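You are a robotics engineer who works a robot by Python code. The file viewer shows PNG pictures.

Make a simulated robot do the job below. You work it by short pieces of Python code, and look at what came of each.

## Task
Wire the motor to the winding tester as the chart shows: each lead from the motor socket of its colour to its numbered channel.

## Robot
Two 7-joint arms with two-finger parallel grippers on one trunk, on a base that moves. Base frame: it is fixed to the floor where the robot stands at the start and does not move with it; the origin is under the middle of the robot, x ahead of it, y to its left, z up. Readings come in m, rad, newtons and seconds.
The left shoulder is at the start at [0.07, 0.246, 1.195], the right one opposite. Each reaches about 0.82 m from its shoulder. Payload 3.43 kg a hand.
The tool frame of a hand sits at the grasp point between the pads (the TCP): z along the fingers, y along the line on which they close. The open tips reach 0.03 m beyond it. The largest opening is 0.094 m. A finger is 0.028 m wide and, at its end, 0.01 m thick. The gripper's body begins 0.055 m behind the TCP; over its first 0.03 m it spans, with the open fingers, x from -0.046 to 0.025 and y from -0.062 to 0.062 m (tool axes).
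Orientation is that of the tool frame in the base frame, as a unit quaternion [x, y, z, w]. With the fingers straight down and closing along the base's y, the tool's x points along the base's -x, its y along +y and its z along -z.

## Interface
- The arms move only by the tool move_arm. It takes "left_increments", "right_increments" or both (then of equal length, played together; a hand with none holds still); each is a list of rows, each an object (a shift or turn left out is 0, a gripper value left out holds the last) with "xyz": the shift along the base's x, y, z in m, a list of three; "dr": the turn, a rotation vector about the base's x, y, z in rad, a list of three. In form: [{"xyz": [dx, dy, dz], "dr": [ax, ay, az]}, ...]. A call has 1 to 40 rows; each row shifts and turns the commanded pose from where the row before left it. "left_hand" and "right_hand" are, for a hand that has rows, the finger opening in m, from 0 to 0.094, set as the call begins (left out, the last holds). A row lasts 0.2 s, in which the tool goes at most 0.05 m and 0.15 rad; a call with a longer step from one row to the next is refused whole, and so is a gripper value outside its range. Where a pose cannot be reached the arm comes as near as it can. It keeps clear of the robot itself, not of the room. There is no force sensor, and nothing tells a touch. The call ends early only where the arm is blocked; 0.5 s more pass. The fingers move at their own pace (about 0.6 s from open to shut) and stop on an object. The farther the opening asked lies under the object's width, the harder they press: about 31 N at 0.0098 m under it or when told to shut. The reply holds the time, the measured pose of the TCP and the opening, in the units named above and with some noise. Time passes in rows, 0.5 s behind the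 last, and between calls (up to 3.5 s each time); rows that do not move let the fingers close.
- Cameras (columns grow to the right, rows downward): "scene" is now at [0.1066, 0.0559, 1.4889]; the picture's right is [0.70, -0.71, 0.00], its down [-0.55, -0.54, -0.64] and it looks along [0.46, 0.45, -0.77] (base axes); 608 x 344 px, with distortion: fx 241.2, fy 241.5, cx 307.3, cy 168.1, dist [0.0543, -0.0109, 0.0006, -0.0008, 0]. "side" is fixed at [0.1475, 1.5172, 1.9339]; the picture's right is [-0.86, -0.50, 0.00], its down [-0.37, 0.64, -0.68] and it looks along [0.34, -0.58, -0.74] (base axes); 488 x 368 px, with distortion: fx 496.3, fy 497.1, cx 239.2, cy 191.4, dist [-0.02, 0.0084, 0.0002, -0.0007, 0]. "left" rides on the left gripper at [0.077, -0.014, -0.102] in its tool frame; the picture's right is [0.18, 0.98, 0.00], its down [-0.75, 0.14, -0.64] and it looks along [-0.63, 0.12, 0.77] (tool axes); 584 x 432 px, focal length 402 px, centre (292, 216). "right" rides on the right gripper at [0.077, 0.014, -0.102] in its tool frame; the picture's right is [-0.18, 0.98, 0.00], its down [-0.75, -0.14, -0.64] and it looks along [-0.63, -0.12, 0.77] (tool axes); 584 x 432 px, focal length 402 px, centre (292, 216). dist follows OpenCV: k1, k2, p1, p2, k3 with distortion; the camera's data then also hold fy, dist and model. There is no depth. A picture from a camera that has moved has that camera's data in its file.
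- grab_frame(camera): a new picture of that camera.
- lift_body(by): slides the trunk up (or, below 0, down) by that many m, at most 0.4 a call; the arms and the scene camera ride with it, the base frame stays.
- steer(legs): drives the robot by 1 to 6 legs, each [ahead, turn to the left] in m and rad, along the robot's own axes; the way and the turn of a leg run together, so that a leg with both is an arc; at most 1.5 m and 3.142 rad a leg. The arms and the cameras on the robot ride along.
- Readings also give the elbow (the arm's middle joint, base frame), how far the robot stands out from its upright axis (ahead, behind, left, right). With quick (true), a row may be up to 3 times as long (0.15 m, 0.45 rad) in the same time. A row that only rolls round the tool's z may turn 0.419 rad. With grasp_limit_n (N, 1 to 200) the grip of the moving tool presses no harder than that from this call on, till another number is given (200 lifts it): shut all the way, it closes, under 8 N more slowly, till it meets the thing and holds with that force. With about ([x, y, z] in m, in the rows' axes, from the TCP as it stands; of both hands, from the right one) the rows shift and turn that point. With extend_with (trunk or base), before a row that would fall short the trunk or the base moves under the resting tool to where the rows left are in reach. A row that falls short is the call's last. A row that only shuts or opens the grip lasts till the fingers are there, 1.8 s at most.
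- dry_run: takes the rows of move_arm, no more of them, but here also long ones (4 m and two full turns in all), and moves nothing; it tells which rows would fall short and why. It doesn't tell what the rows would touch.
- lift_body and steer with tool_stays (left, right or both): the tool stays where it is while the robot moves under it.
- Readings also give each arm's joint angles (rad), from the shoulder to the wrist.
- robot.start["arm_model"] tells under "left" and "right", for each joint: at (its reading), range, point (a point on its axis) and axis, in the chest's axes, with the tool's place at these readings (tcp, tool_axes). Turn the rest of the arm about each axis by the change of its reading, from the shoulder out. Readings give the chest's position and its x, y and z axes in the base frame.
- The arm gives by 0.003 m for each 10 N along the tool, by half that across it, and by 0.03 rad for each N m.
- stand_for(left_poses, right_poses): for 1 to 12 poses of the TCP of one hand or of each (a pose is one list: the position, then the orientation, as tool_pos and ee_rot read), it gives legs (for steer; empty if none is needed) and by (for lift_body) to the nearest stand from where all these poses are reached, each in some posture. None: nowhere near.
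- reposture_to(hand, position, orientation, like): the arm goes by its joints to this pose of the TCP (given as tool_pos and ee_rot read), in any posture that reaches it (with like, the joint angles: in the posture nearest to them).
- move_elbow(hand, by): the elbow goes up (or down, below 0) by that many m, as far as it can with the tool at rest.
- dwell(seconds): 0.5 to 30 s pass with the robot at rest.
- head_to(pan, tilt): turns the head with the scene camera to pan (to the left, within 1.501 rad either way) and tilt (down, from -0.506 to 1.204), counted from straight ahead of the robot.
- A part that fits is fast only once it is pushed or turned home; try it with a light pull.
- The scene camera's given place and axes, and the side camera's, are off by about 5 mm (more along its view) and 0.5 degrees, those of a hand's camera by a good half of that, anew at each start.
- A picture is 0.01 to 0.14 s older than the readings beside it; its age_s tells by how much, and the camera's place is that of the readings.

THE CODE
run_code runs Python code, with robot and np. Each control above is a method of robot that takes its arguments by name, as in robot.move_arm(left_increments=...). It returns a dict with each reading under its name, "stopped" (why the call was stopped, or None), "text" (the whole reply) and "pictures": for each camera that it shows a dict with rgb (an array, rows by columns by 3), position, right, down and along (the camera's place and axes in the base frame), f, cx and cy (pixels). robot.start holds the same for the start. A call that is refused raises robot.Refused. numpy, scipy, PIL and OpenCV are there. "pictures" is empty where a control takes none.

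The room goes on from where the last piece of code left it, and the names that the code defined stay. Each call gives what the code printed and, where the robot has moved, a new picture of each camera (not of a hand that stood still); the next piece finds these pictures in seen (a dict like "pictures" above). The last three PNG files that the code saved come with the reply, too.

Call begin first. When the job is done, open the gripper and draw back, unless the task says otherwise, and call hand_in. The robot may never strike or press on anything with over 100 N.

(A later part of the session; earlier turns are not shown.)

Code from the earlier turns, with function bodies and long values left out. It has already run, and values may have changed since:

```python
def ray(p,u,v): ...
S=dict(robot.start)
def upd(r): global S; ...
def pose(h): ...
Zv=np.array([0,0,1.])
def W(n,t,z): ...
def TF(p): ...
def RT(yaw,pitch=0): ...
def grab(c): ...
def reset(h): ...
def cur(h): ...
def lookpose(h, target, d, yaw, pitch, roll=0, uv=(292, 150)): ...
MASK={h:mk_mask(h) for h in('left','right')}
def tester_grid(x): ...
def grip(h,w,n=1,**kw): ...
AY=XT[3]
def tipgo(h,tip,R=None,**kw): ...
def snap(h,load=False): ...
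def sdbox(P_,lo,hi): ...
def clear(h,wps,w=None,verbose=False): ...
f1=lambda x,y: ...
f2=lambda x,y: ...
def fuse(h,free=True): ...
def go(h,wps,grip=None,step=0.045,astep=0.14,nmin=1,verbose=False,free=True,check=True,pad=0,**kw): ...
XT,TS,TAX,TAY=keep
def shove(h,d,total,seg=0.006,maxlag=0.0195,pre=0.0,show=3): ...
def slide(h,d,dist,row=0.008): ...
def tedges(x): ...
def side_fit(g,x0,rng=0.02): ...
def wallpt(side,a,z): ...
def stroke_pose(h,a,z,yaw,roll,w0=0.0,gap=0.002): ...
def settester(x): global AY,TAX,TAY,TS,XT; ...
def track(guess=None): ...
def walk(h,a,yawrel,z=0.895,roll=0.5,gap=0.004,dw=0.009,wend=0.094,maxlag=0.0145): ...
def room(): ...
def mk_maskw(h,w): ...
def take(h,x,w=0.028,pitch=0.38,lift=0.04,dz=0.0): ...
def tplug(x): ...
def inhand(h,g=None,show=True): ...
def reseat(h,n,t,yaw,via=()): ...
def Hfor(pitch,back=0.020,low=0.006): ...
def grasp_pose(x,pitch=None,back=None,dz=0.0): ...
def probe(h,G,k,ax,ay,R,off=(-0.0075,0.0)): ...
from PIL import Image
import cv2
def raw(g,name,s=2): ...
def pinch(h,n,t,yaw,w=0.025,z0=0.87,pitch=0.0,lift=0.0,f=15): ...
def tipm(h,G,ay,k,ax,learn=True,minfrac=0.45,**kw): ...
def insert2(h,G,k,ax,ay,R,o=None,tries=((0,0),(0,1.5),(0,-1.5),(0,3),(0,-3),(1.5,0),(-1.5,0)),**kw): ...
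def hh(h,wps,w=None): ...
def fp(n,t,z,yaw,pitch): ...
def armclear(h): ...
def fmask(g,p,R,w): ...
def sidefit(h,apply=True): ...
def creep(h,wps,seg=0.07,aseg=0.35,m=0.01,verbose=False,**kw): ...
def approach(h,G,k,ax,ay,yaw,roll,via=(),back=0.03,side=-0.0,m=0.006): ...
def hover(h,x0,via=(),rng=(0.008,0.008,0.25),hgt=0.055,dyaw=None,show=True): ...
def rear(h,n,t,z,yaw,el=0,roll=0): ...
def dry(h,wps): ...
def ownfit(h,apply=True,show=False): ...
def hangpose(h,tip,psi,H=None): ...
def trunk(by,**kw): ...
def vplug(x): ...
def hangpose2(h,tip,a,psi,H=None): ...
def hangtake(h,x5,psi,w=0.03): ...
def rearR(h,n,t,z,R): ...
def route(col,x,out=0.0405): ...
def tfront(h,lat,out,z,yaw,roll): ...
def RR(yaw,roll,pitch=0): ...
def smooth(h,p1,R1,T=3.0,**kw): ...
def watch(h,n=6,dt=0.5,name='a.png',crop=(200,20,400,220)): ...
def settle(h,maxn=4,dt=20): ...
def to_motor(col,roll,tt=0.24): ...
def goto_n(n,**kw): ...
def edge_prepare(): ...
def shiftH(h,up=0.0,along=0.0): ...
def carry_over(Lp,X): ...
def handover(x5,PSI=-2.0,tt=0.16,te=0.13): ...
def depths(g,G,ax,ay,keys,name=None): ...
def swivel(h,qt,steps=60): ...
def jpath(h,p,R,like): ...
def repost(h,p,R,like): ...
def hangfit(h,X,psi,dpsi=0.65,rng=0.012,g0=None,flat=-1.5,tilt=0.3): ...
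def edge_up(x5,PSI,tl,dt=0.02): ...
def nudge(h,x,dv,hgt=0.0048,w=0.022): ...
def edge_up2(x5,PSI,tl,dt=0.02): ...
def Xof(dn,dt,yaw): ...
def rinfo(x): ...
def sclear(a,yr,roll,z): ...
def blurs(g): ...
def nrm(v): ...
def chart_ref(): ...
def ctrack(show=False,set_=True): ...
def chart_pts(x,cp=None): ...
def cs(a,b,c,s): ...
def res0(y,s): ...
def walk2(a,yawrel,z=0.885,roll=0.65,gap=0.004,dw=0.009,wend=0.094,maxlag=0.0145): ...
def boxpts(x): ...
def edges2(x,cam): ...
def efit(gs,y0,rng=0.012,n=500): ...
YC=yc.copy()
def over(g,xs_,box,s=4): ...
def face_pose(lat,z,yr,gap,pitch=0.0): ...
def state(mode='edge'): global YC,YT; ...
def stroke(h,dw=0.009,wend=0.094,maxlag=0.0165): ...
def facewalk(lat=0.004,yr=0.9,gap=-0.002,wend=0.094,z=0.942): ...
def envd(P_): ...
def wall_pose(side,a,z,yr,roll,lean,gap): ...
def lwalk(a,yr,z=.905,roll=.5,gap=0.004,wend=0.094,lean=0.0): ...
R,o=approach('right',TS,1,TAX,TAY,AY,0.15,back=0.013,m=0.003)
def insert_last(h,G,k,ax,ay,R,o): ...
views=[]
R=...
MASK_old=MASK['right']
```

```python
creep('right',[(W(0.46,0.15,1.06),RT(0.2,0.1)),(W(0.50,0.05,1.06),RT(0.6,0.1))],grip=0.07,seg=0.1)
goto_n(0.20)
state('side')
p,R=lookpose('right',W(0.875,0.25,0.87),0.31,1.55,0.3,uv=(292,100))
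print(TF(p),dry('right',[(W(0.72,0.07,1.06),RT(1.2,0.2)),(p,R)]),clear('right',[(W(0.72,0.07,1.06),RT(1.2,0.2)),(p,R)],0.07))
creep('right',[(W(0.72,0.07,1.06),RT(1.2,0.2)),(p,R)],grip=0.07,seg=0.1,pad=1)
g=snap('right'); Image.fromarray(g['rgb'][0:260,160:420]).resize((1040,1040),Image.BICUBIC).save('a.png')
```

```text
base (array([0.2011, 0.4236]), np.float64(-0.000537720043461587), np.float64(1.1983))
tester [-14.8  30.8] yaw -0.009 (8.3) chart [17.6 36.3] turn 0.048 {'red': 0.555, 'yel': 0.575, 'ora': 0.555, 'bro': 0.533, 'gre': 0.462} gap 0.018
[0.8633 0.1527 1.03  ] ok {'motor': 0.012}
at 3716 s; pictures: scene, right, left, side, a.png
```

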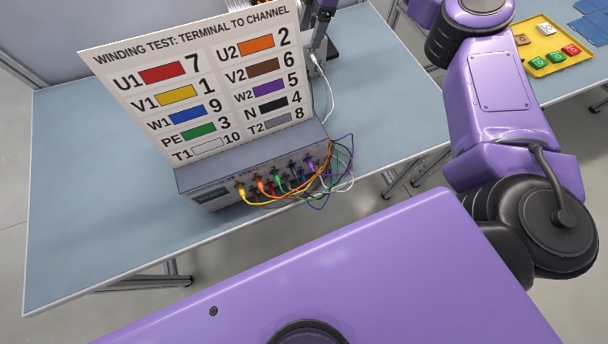

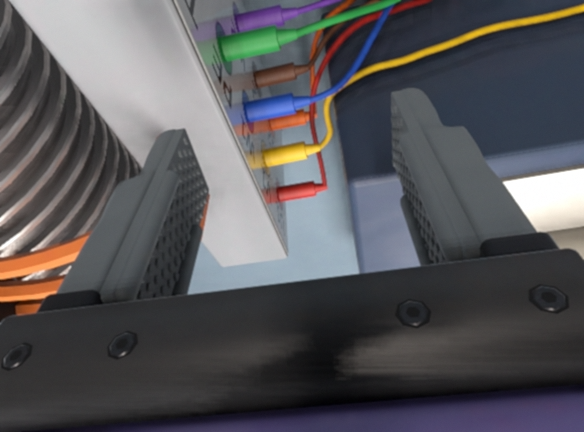

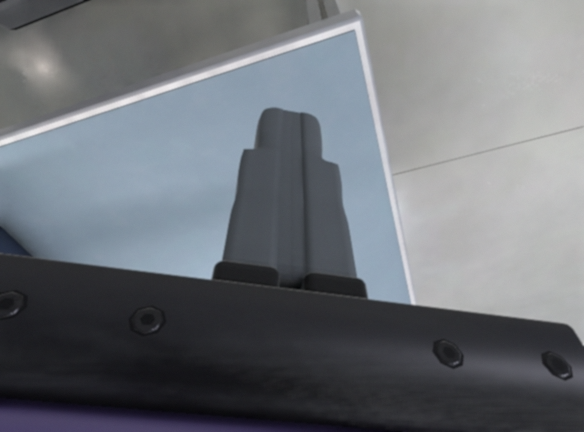

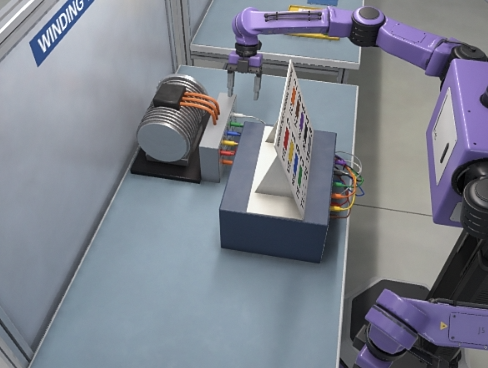

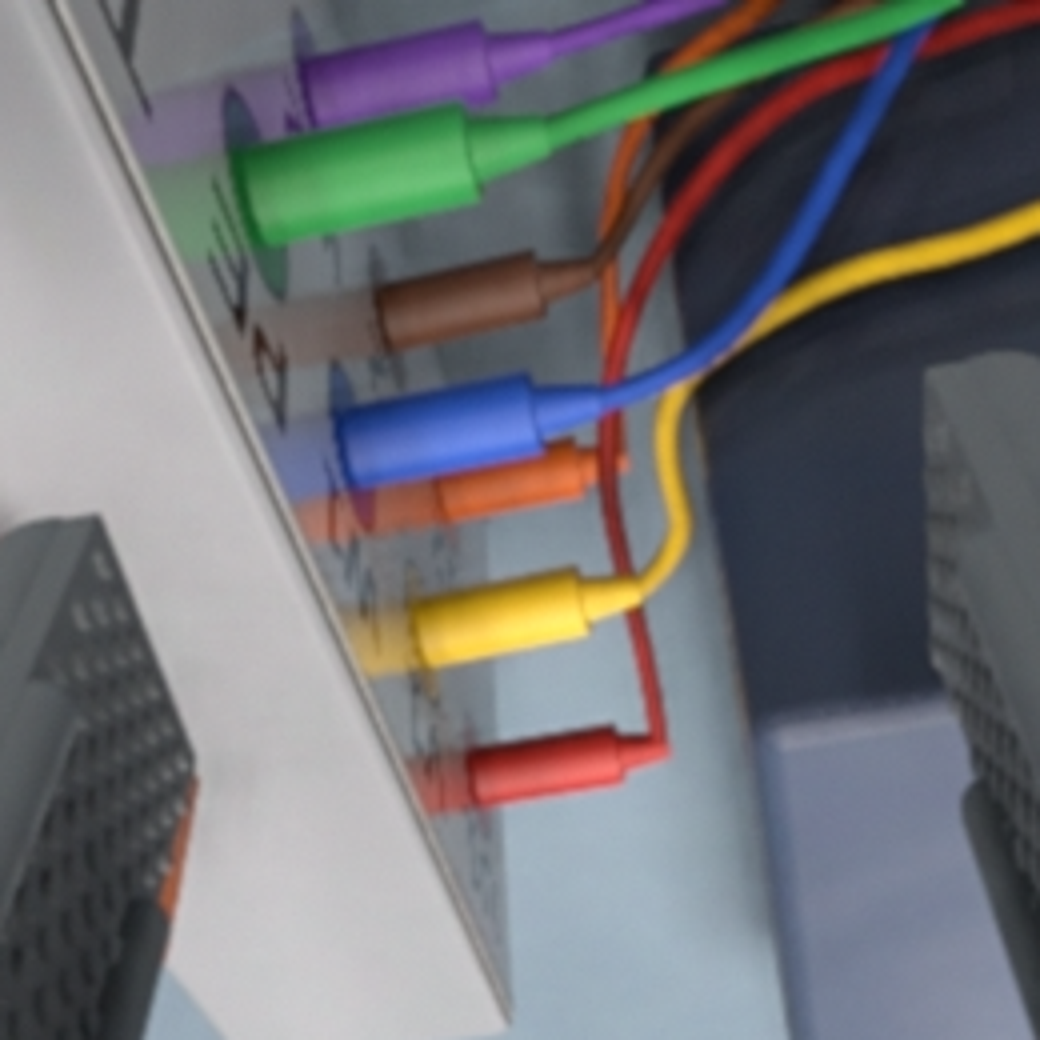

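```python
creep('right',[(cur('right')[0]+W(-0.012,-0.10,0.0),None)],pad=1)
g=snap('right'); Image.fromarray(g['rgb'][0:260,160:420]).resize((1040,1040),Image.BICUBIC).save('a.png')
s0=robot.start['pictures']['side']; s1=grab('side')
Image.fromarray(np.hstack([cv2.resize(s_['rgb'][40:270,205:345],None,fx=4,fy=4,interpolation=cv2.INTER_CUBIC) for s_ in(s0,s1)])).save('b.png')
y0=np.array([-0.0136,0.0177,-0.0572])
def cpt(y,a,l,z):
    G,ax,ay=tester_grid(Xof(*y)); O=G[10].copy(); O[2]=0; return TF(O+ax*a+ay*l+Zv*z)
for nm,a,l in(('board foot',.05,.121),('board mid',.095,.121),('foot mid',.125,.121),('foot back',.2,.121)):
    d=(cpt(YC,a,l,1)-cpt(y0,a,l,1))[:2]*1000; print(nm,np.round(d,1),round(float(np.linalg.norm(d)),1))
```

```text
board foot [18.5 32. ] 36.9
board mid [18.5 34.2] 38.9
foot mid [18.6 35.6] 40.2
foot back [18.7 39.2] 43.4
at 3718 s; pictures: scene, right, side, a.png, b.png
```

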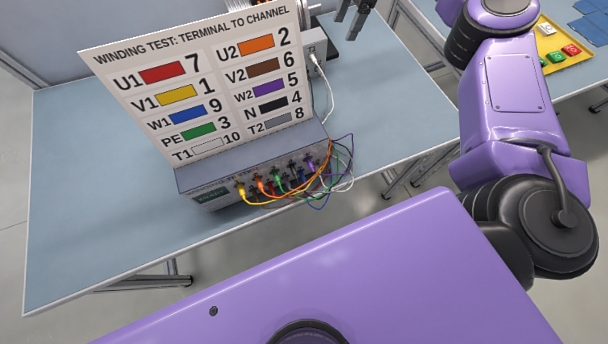

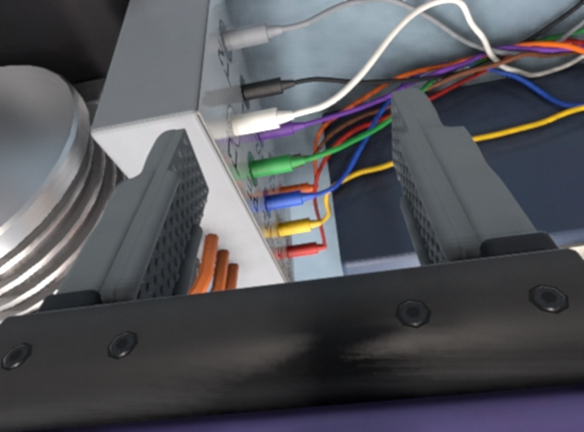

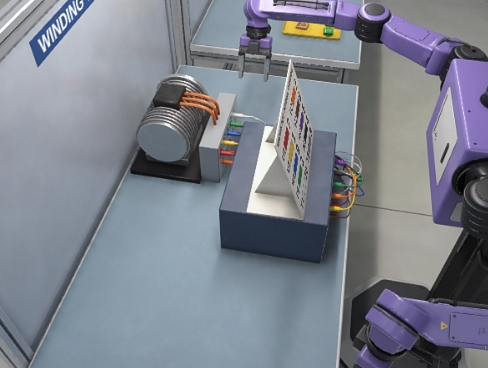

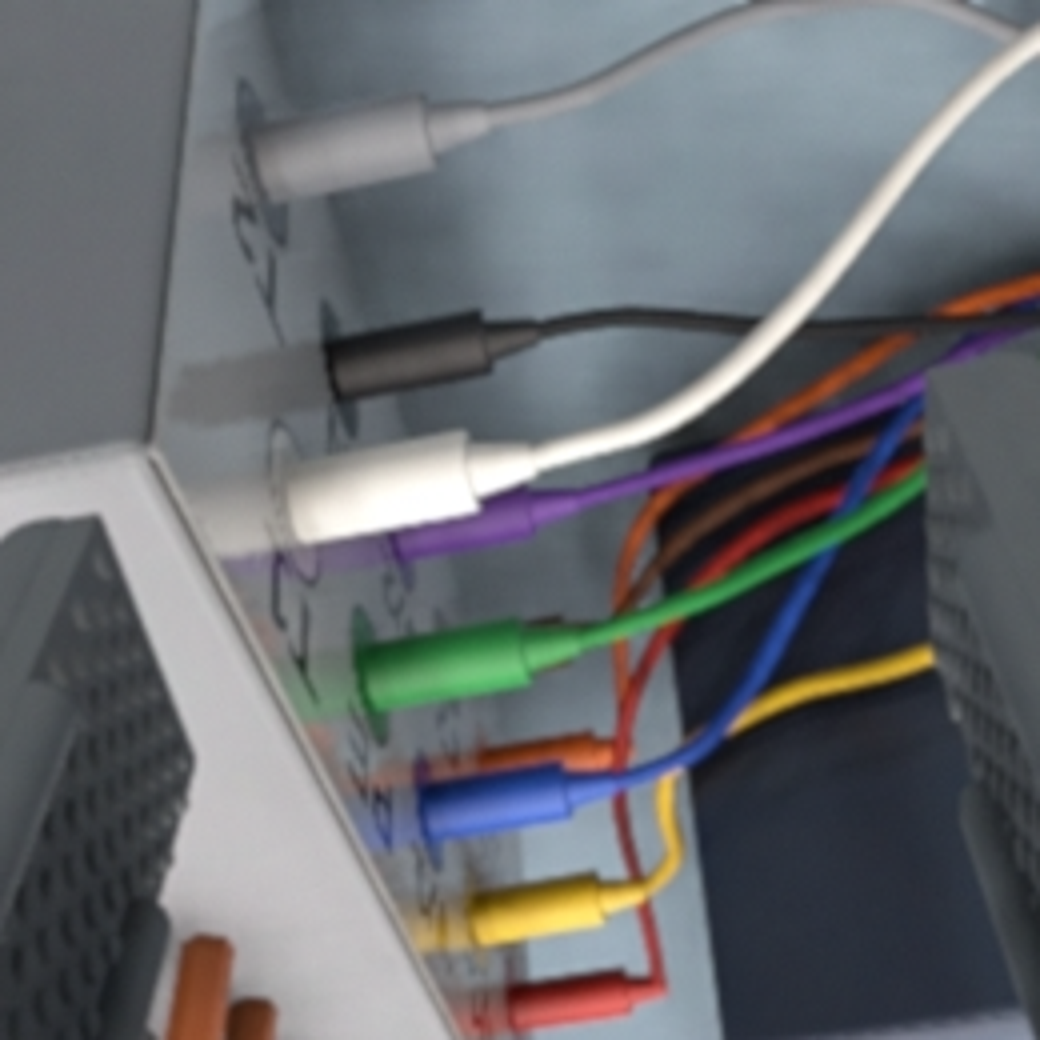

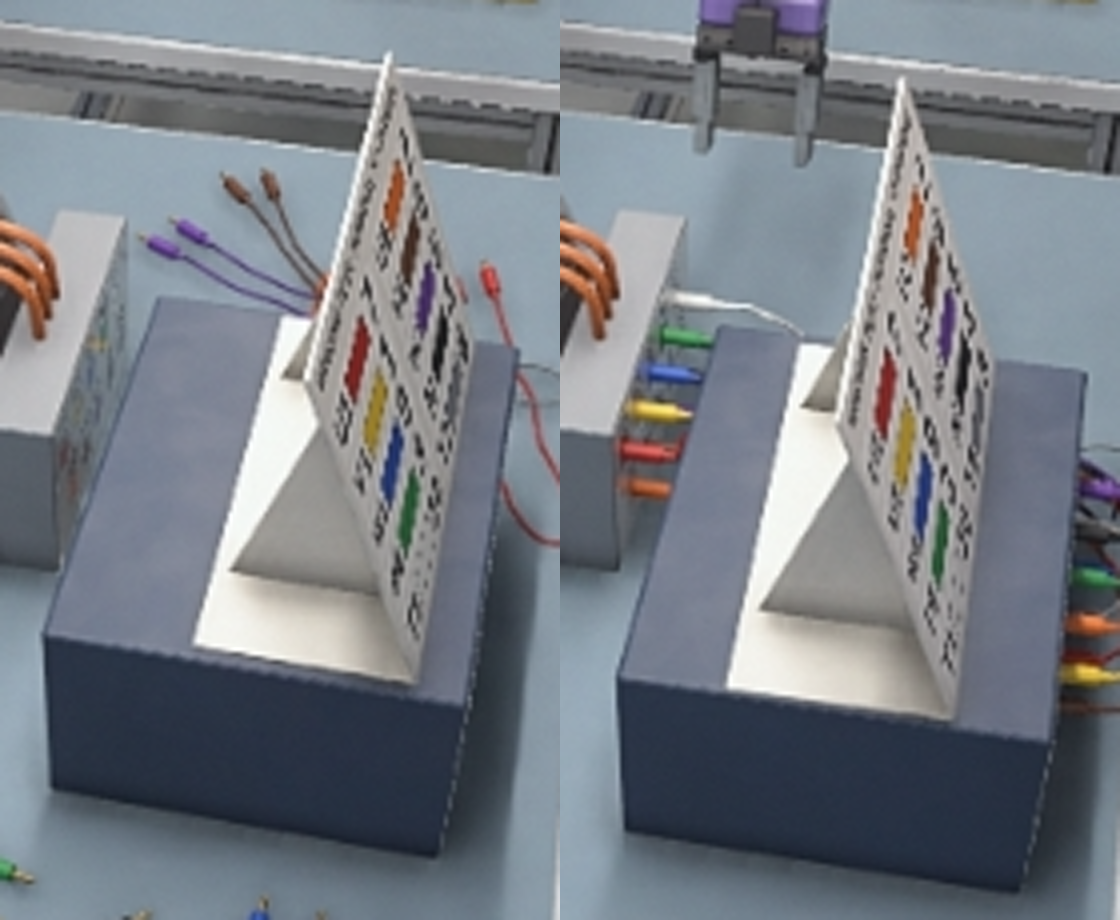

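```python
def hit(g,u,v,z):
    o_,r_=ray(g,205+u/4-0.5+0.125,40+v/4-0.5+0.125); return TF(o_+r_*(z-o_[2])/r_[2])[:2]
for nm,z,prs in(('chart foot',.972,[((193,645),(166,688)),((417,683),(393,719)),((281,316),(239,343))]),('tester top',.9685,[((44,633),(57,676)),((462,703),(488,740)),((158,298),(157,327)),((518,349),(526,372))])):
    D=np.array([hit(s1,*b,z)-hit(s0,*a,z) for a,b in prs])*1000; print(nm,np.round(D,1).tolist())
    c=D[1:].mean(0) if nm=='chart foot' else D.mean(0); print('  centre',np.round(c,1),round(float(np.linalg.norm(c)),1))
```

```text
chart foot [[10.1, 39.2], [11.6, 32.5], [26.0, 37.8]]
  centre [18.8 35.2] 39.9
tester top [[-16.7, 34.2], [-18.7, 26.7], [-6.0, 34.4], [-7.8, 25.3]]
  centre [-12.3  30.2] 32.6
at 3718 s; pictures: none, as the robot has not moved
```

```python
creep('right',[(W(0.72,0.0,1.07),RT(1.0,0.1)),(W(0.55,-0.04,1.07),RT(0.2,0.0))],grip=0.07,seg=0.12)
grip('left',0.07,2)
goto_n(-0.03)
upd(robot.dwell(seconds=10)); state('side')
print(TF(pose('left')[0]),TF(pose('right')[0]),S['left_grip_width'],S['right_grip_width'])
upd(robot.head_to(pan=-0.15,tilt=0.85)); g=grab('scene')
Image.fromarray(g['rgb'][20:260,130:450]).resize((1280,960),Image.BICUBIC).save('a.png')
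```

```text
base (array([-0.0288,  0.4236]), np.float64(0.00022154753194436605), np.float64(1.191))
tester [-14.8  30.8] yaw -0.009 (8.2) chart [17.5 36.1] turn 0.047 {'red': 0.554, 'yel': 0.575, 'ora': 0.555, 'bro': 0.533, 'gre': 0.462} gap 0.017
[0.2351 0.9791 1.055 ] [ 0.3226 -0.0394  1.0697] 0.0706 0.07
at 3740 s; pictures: scene, right, left, side, a.png
```

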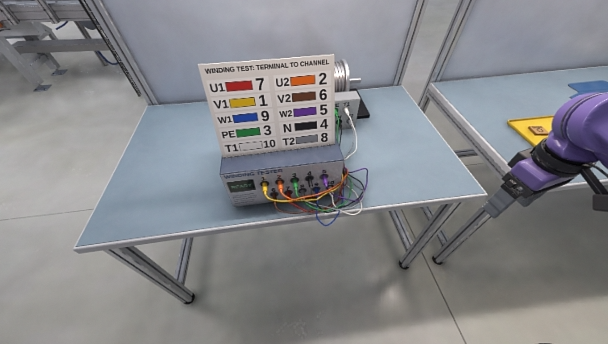

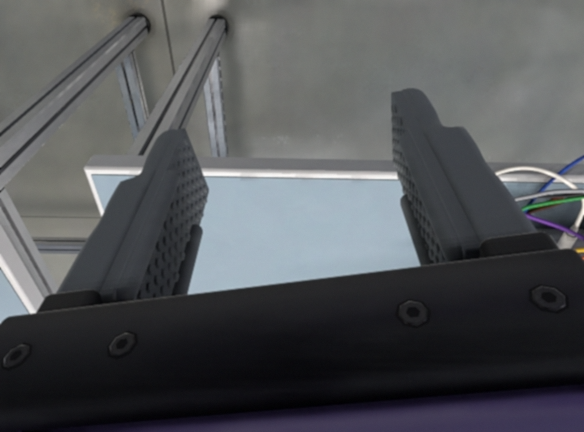

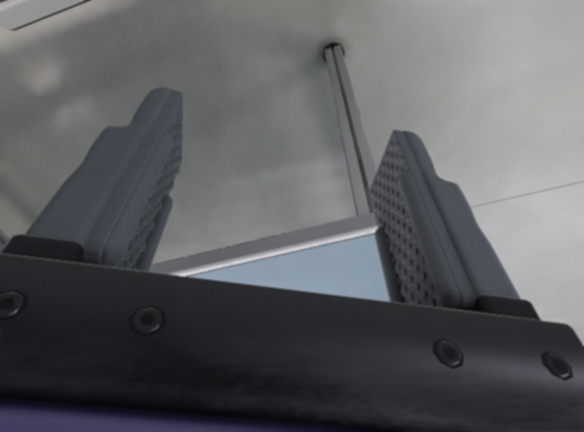

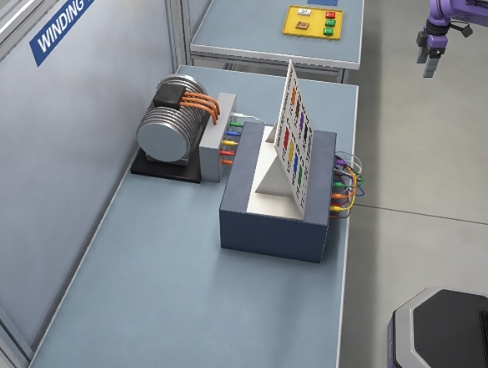

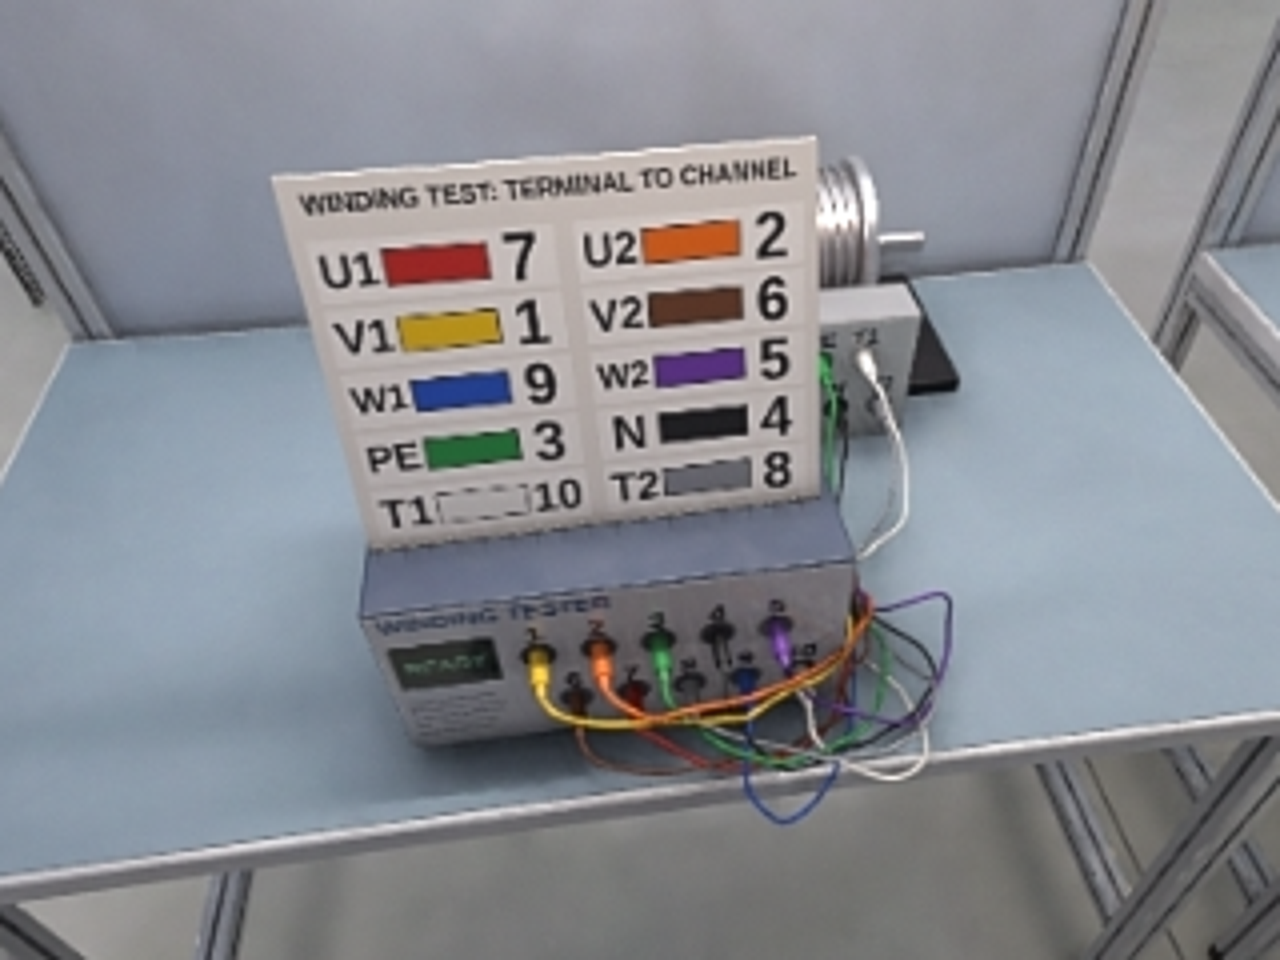

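Request:
hand_in()

```text
Handed in.
```

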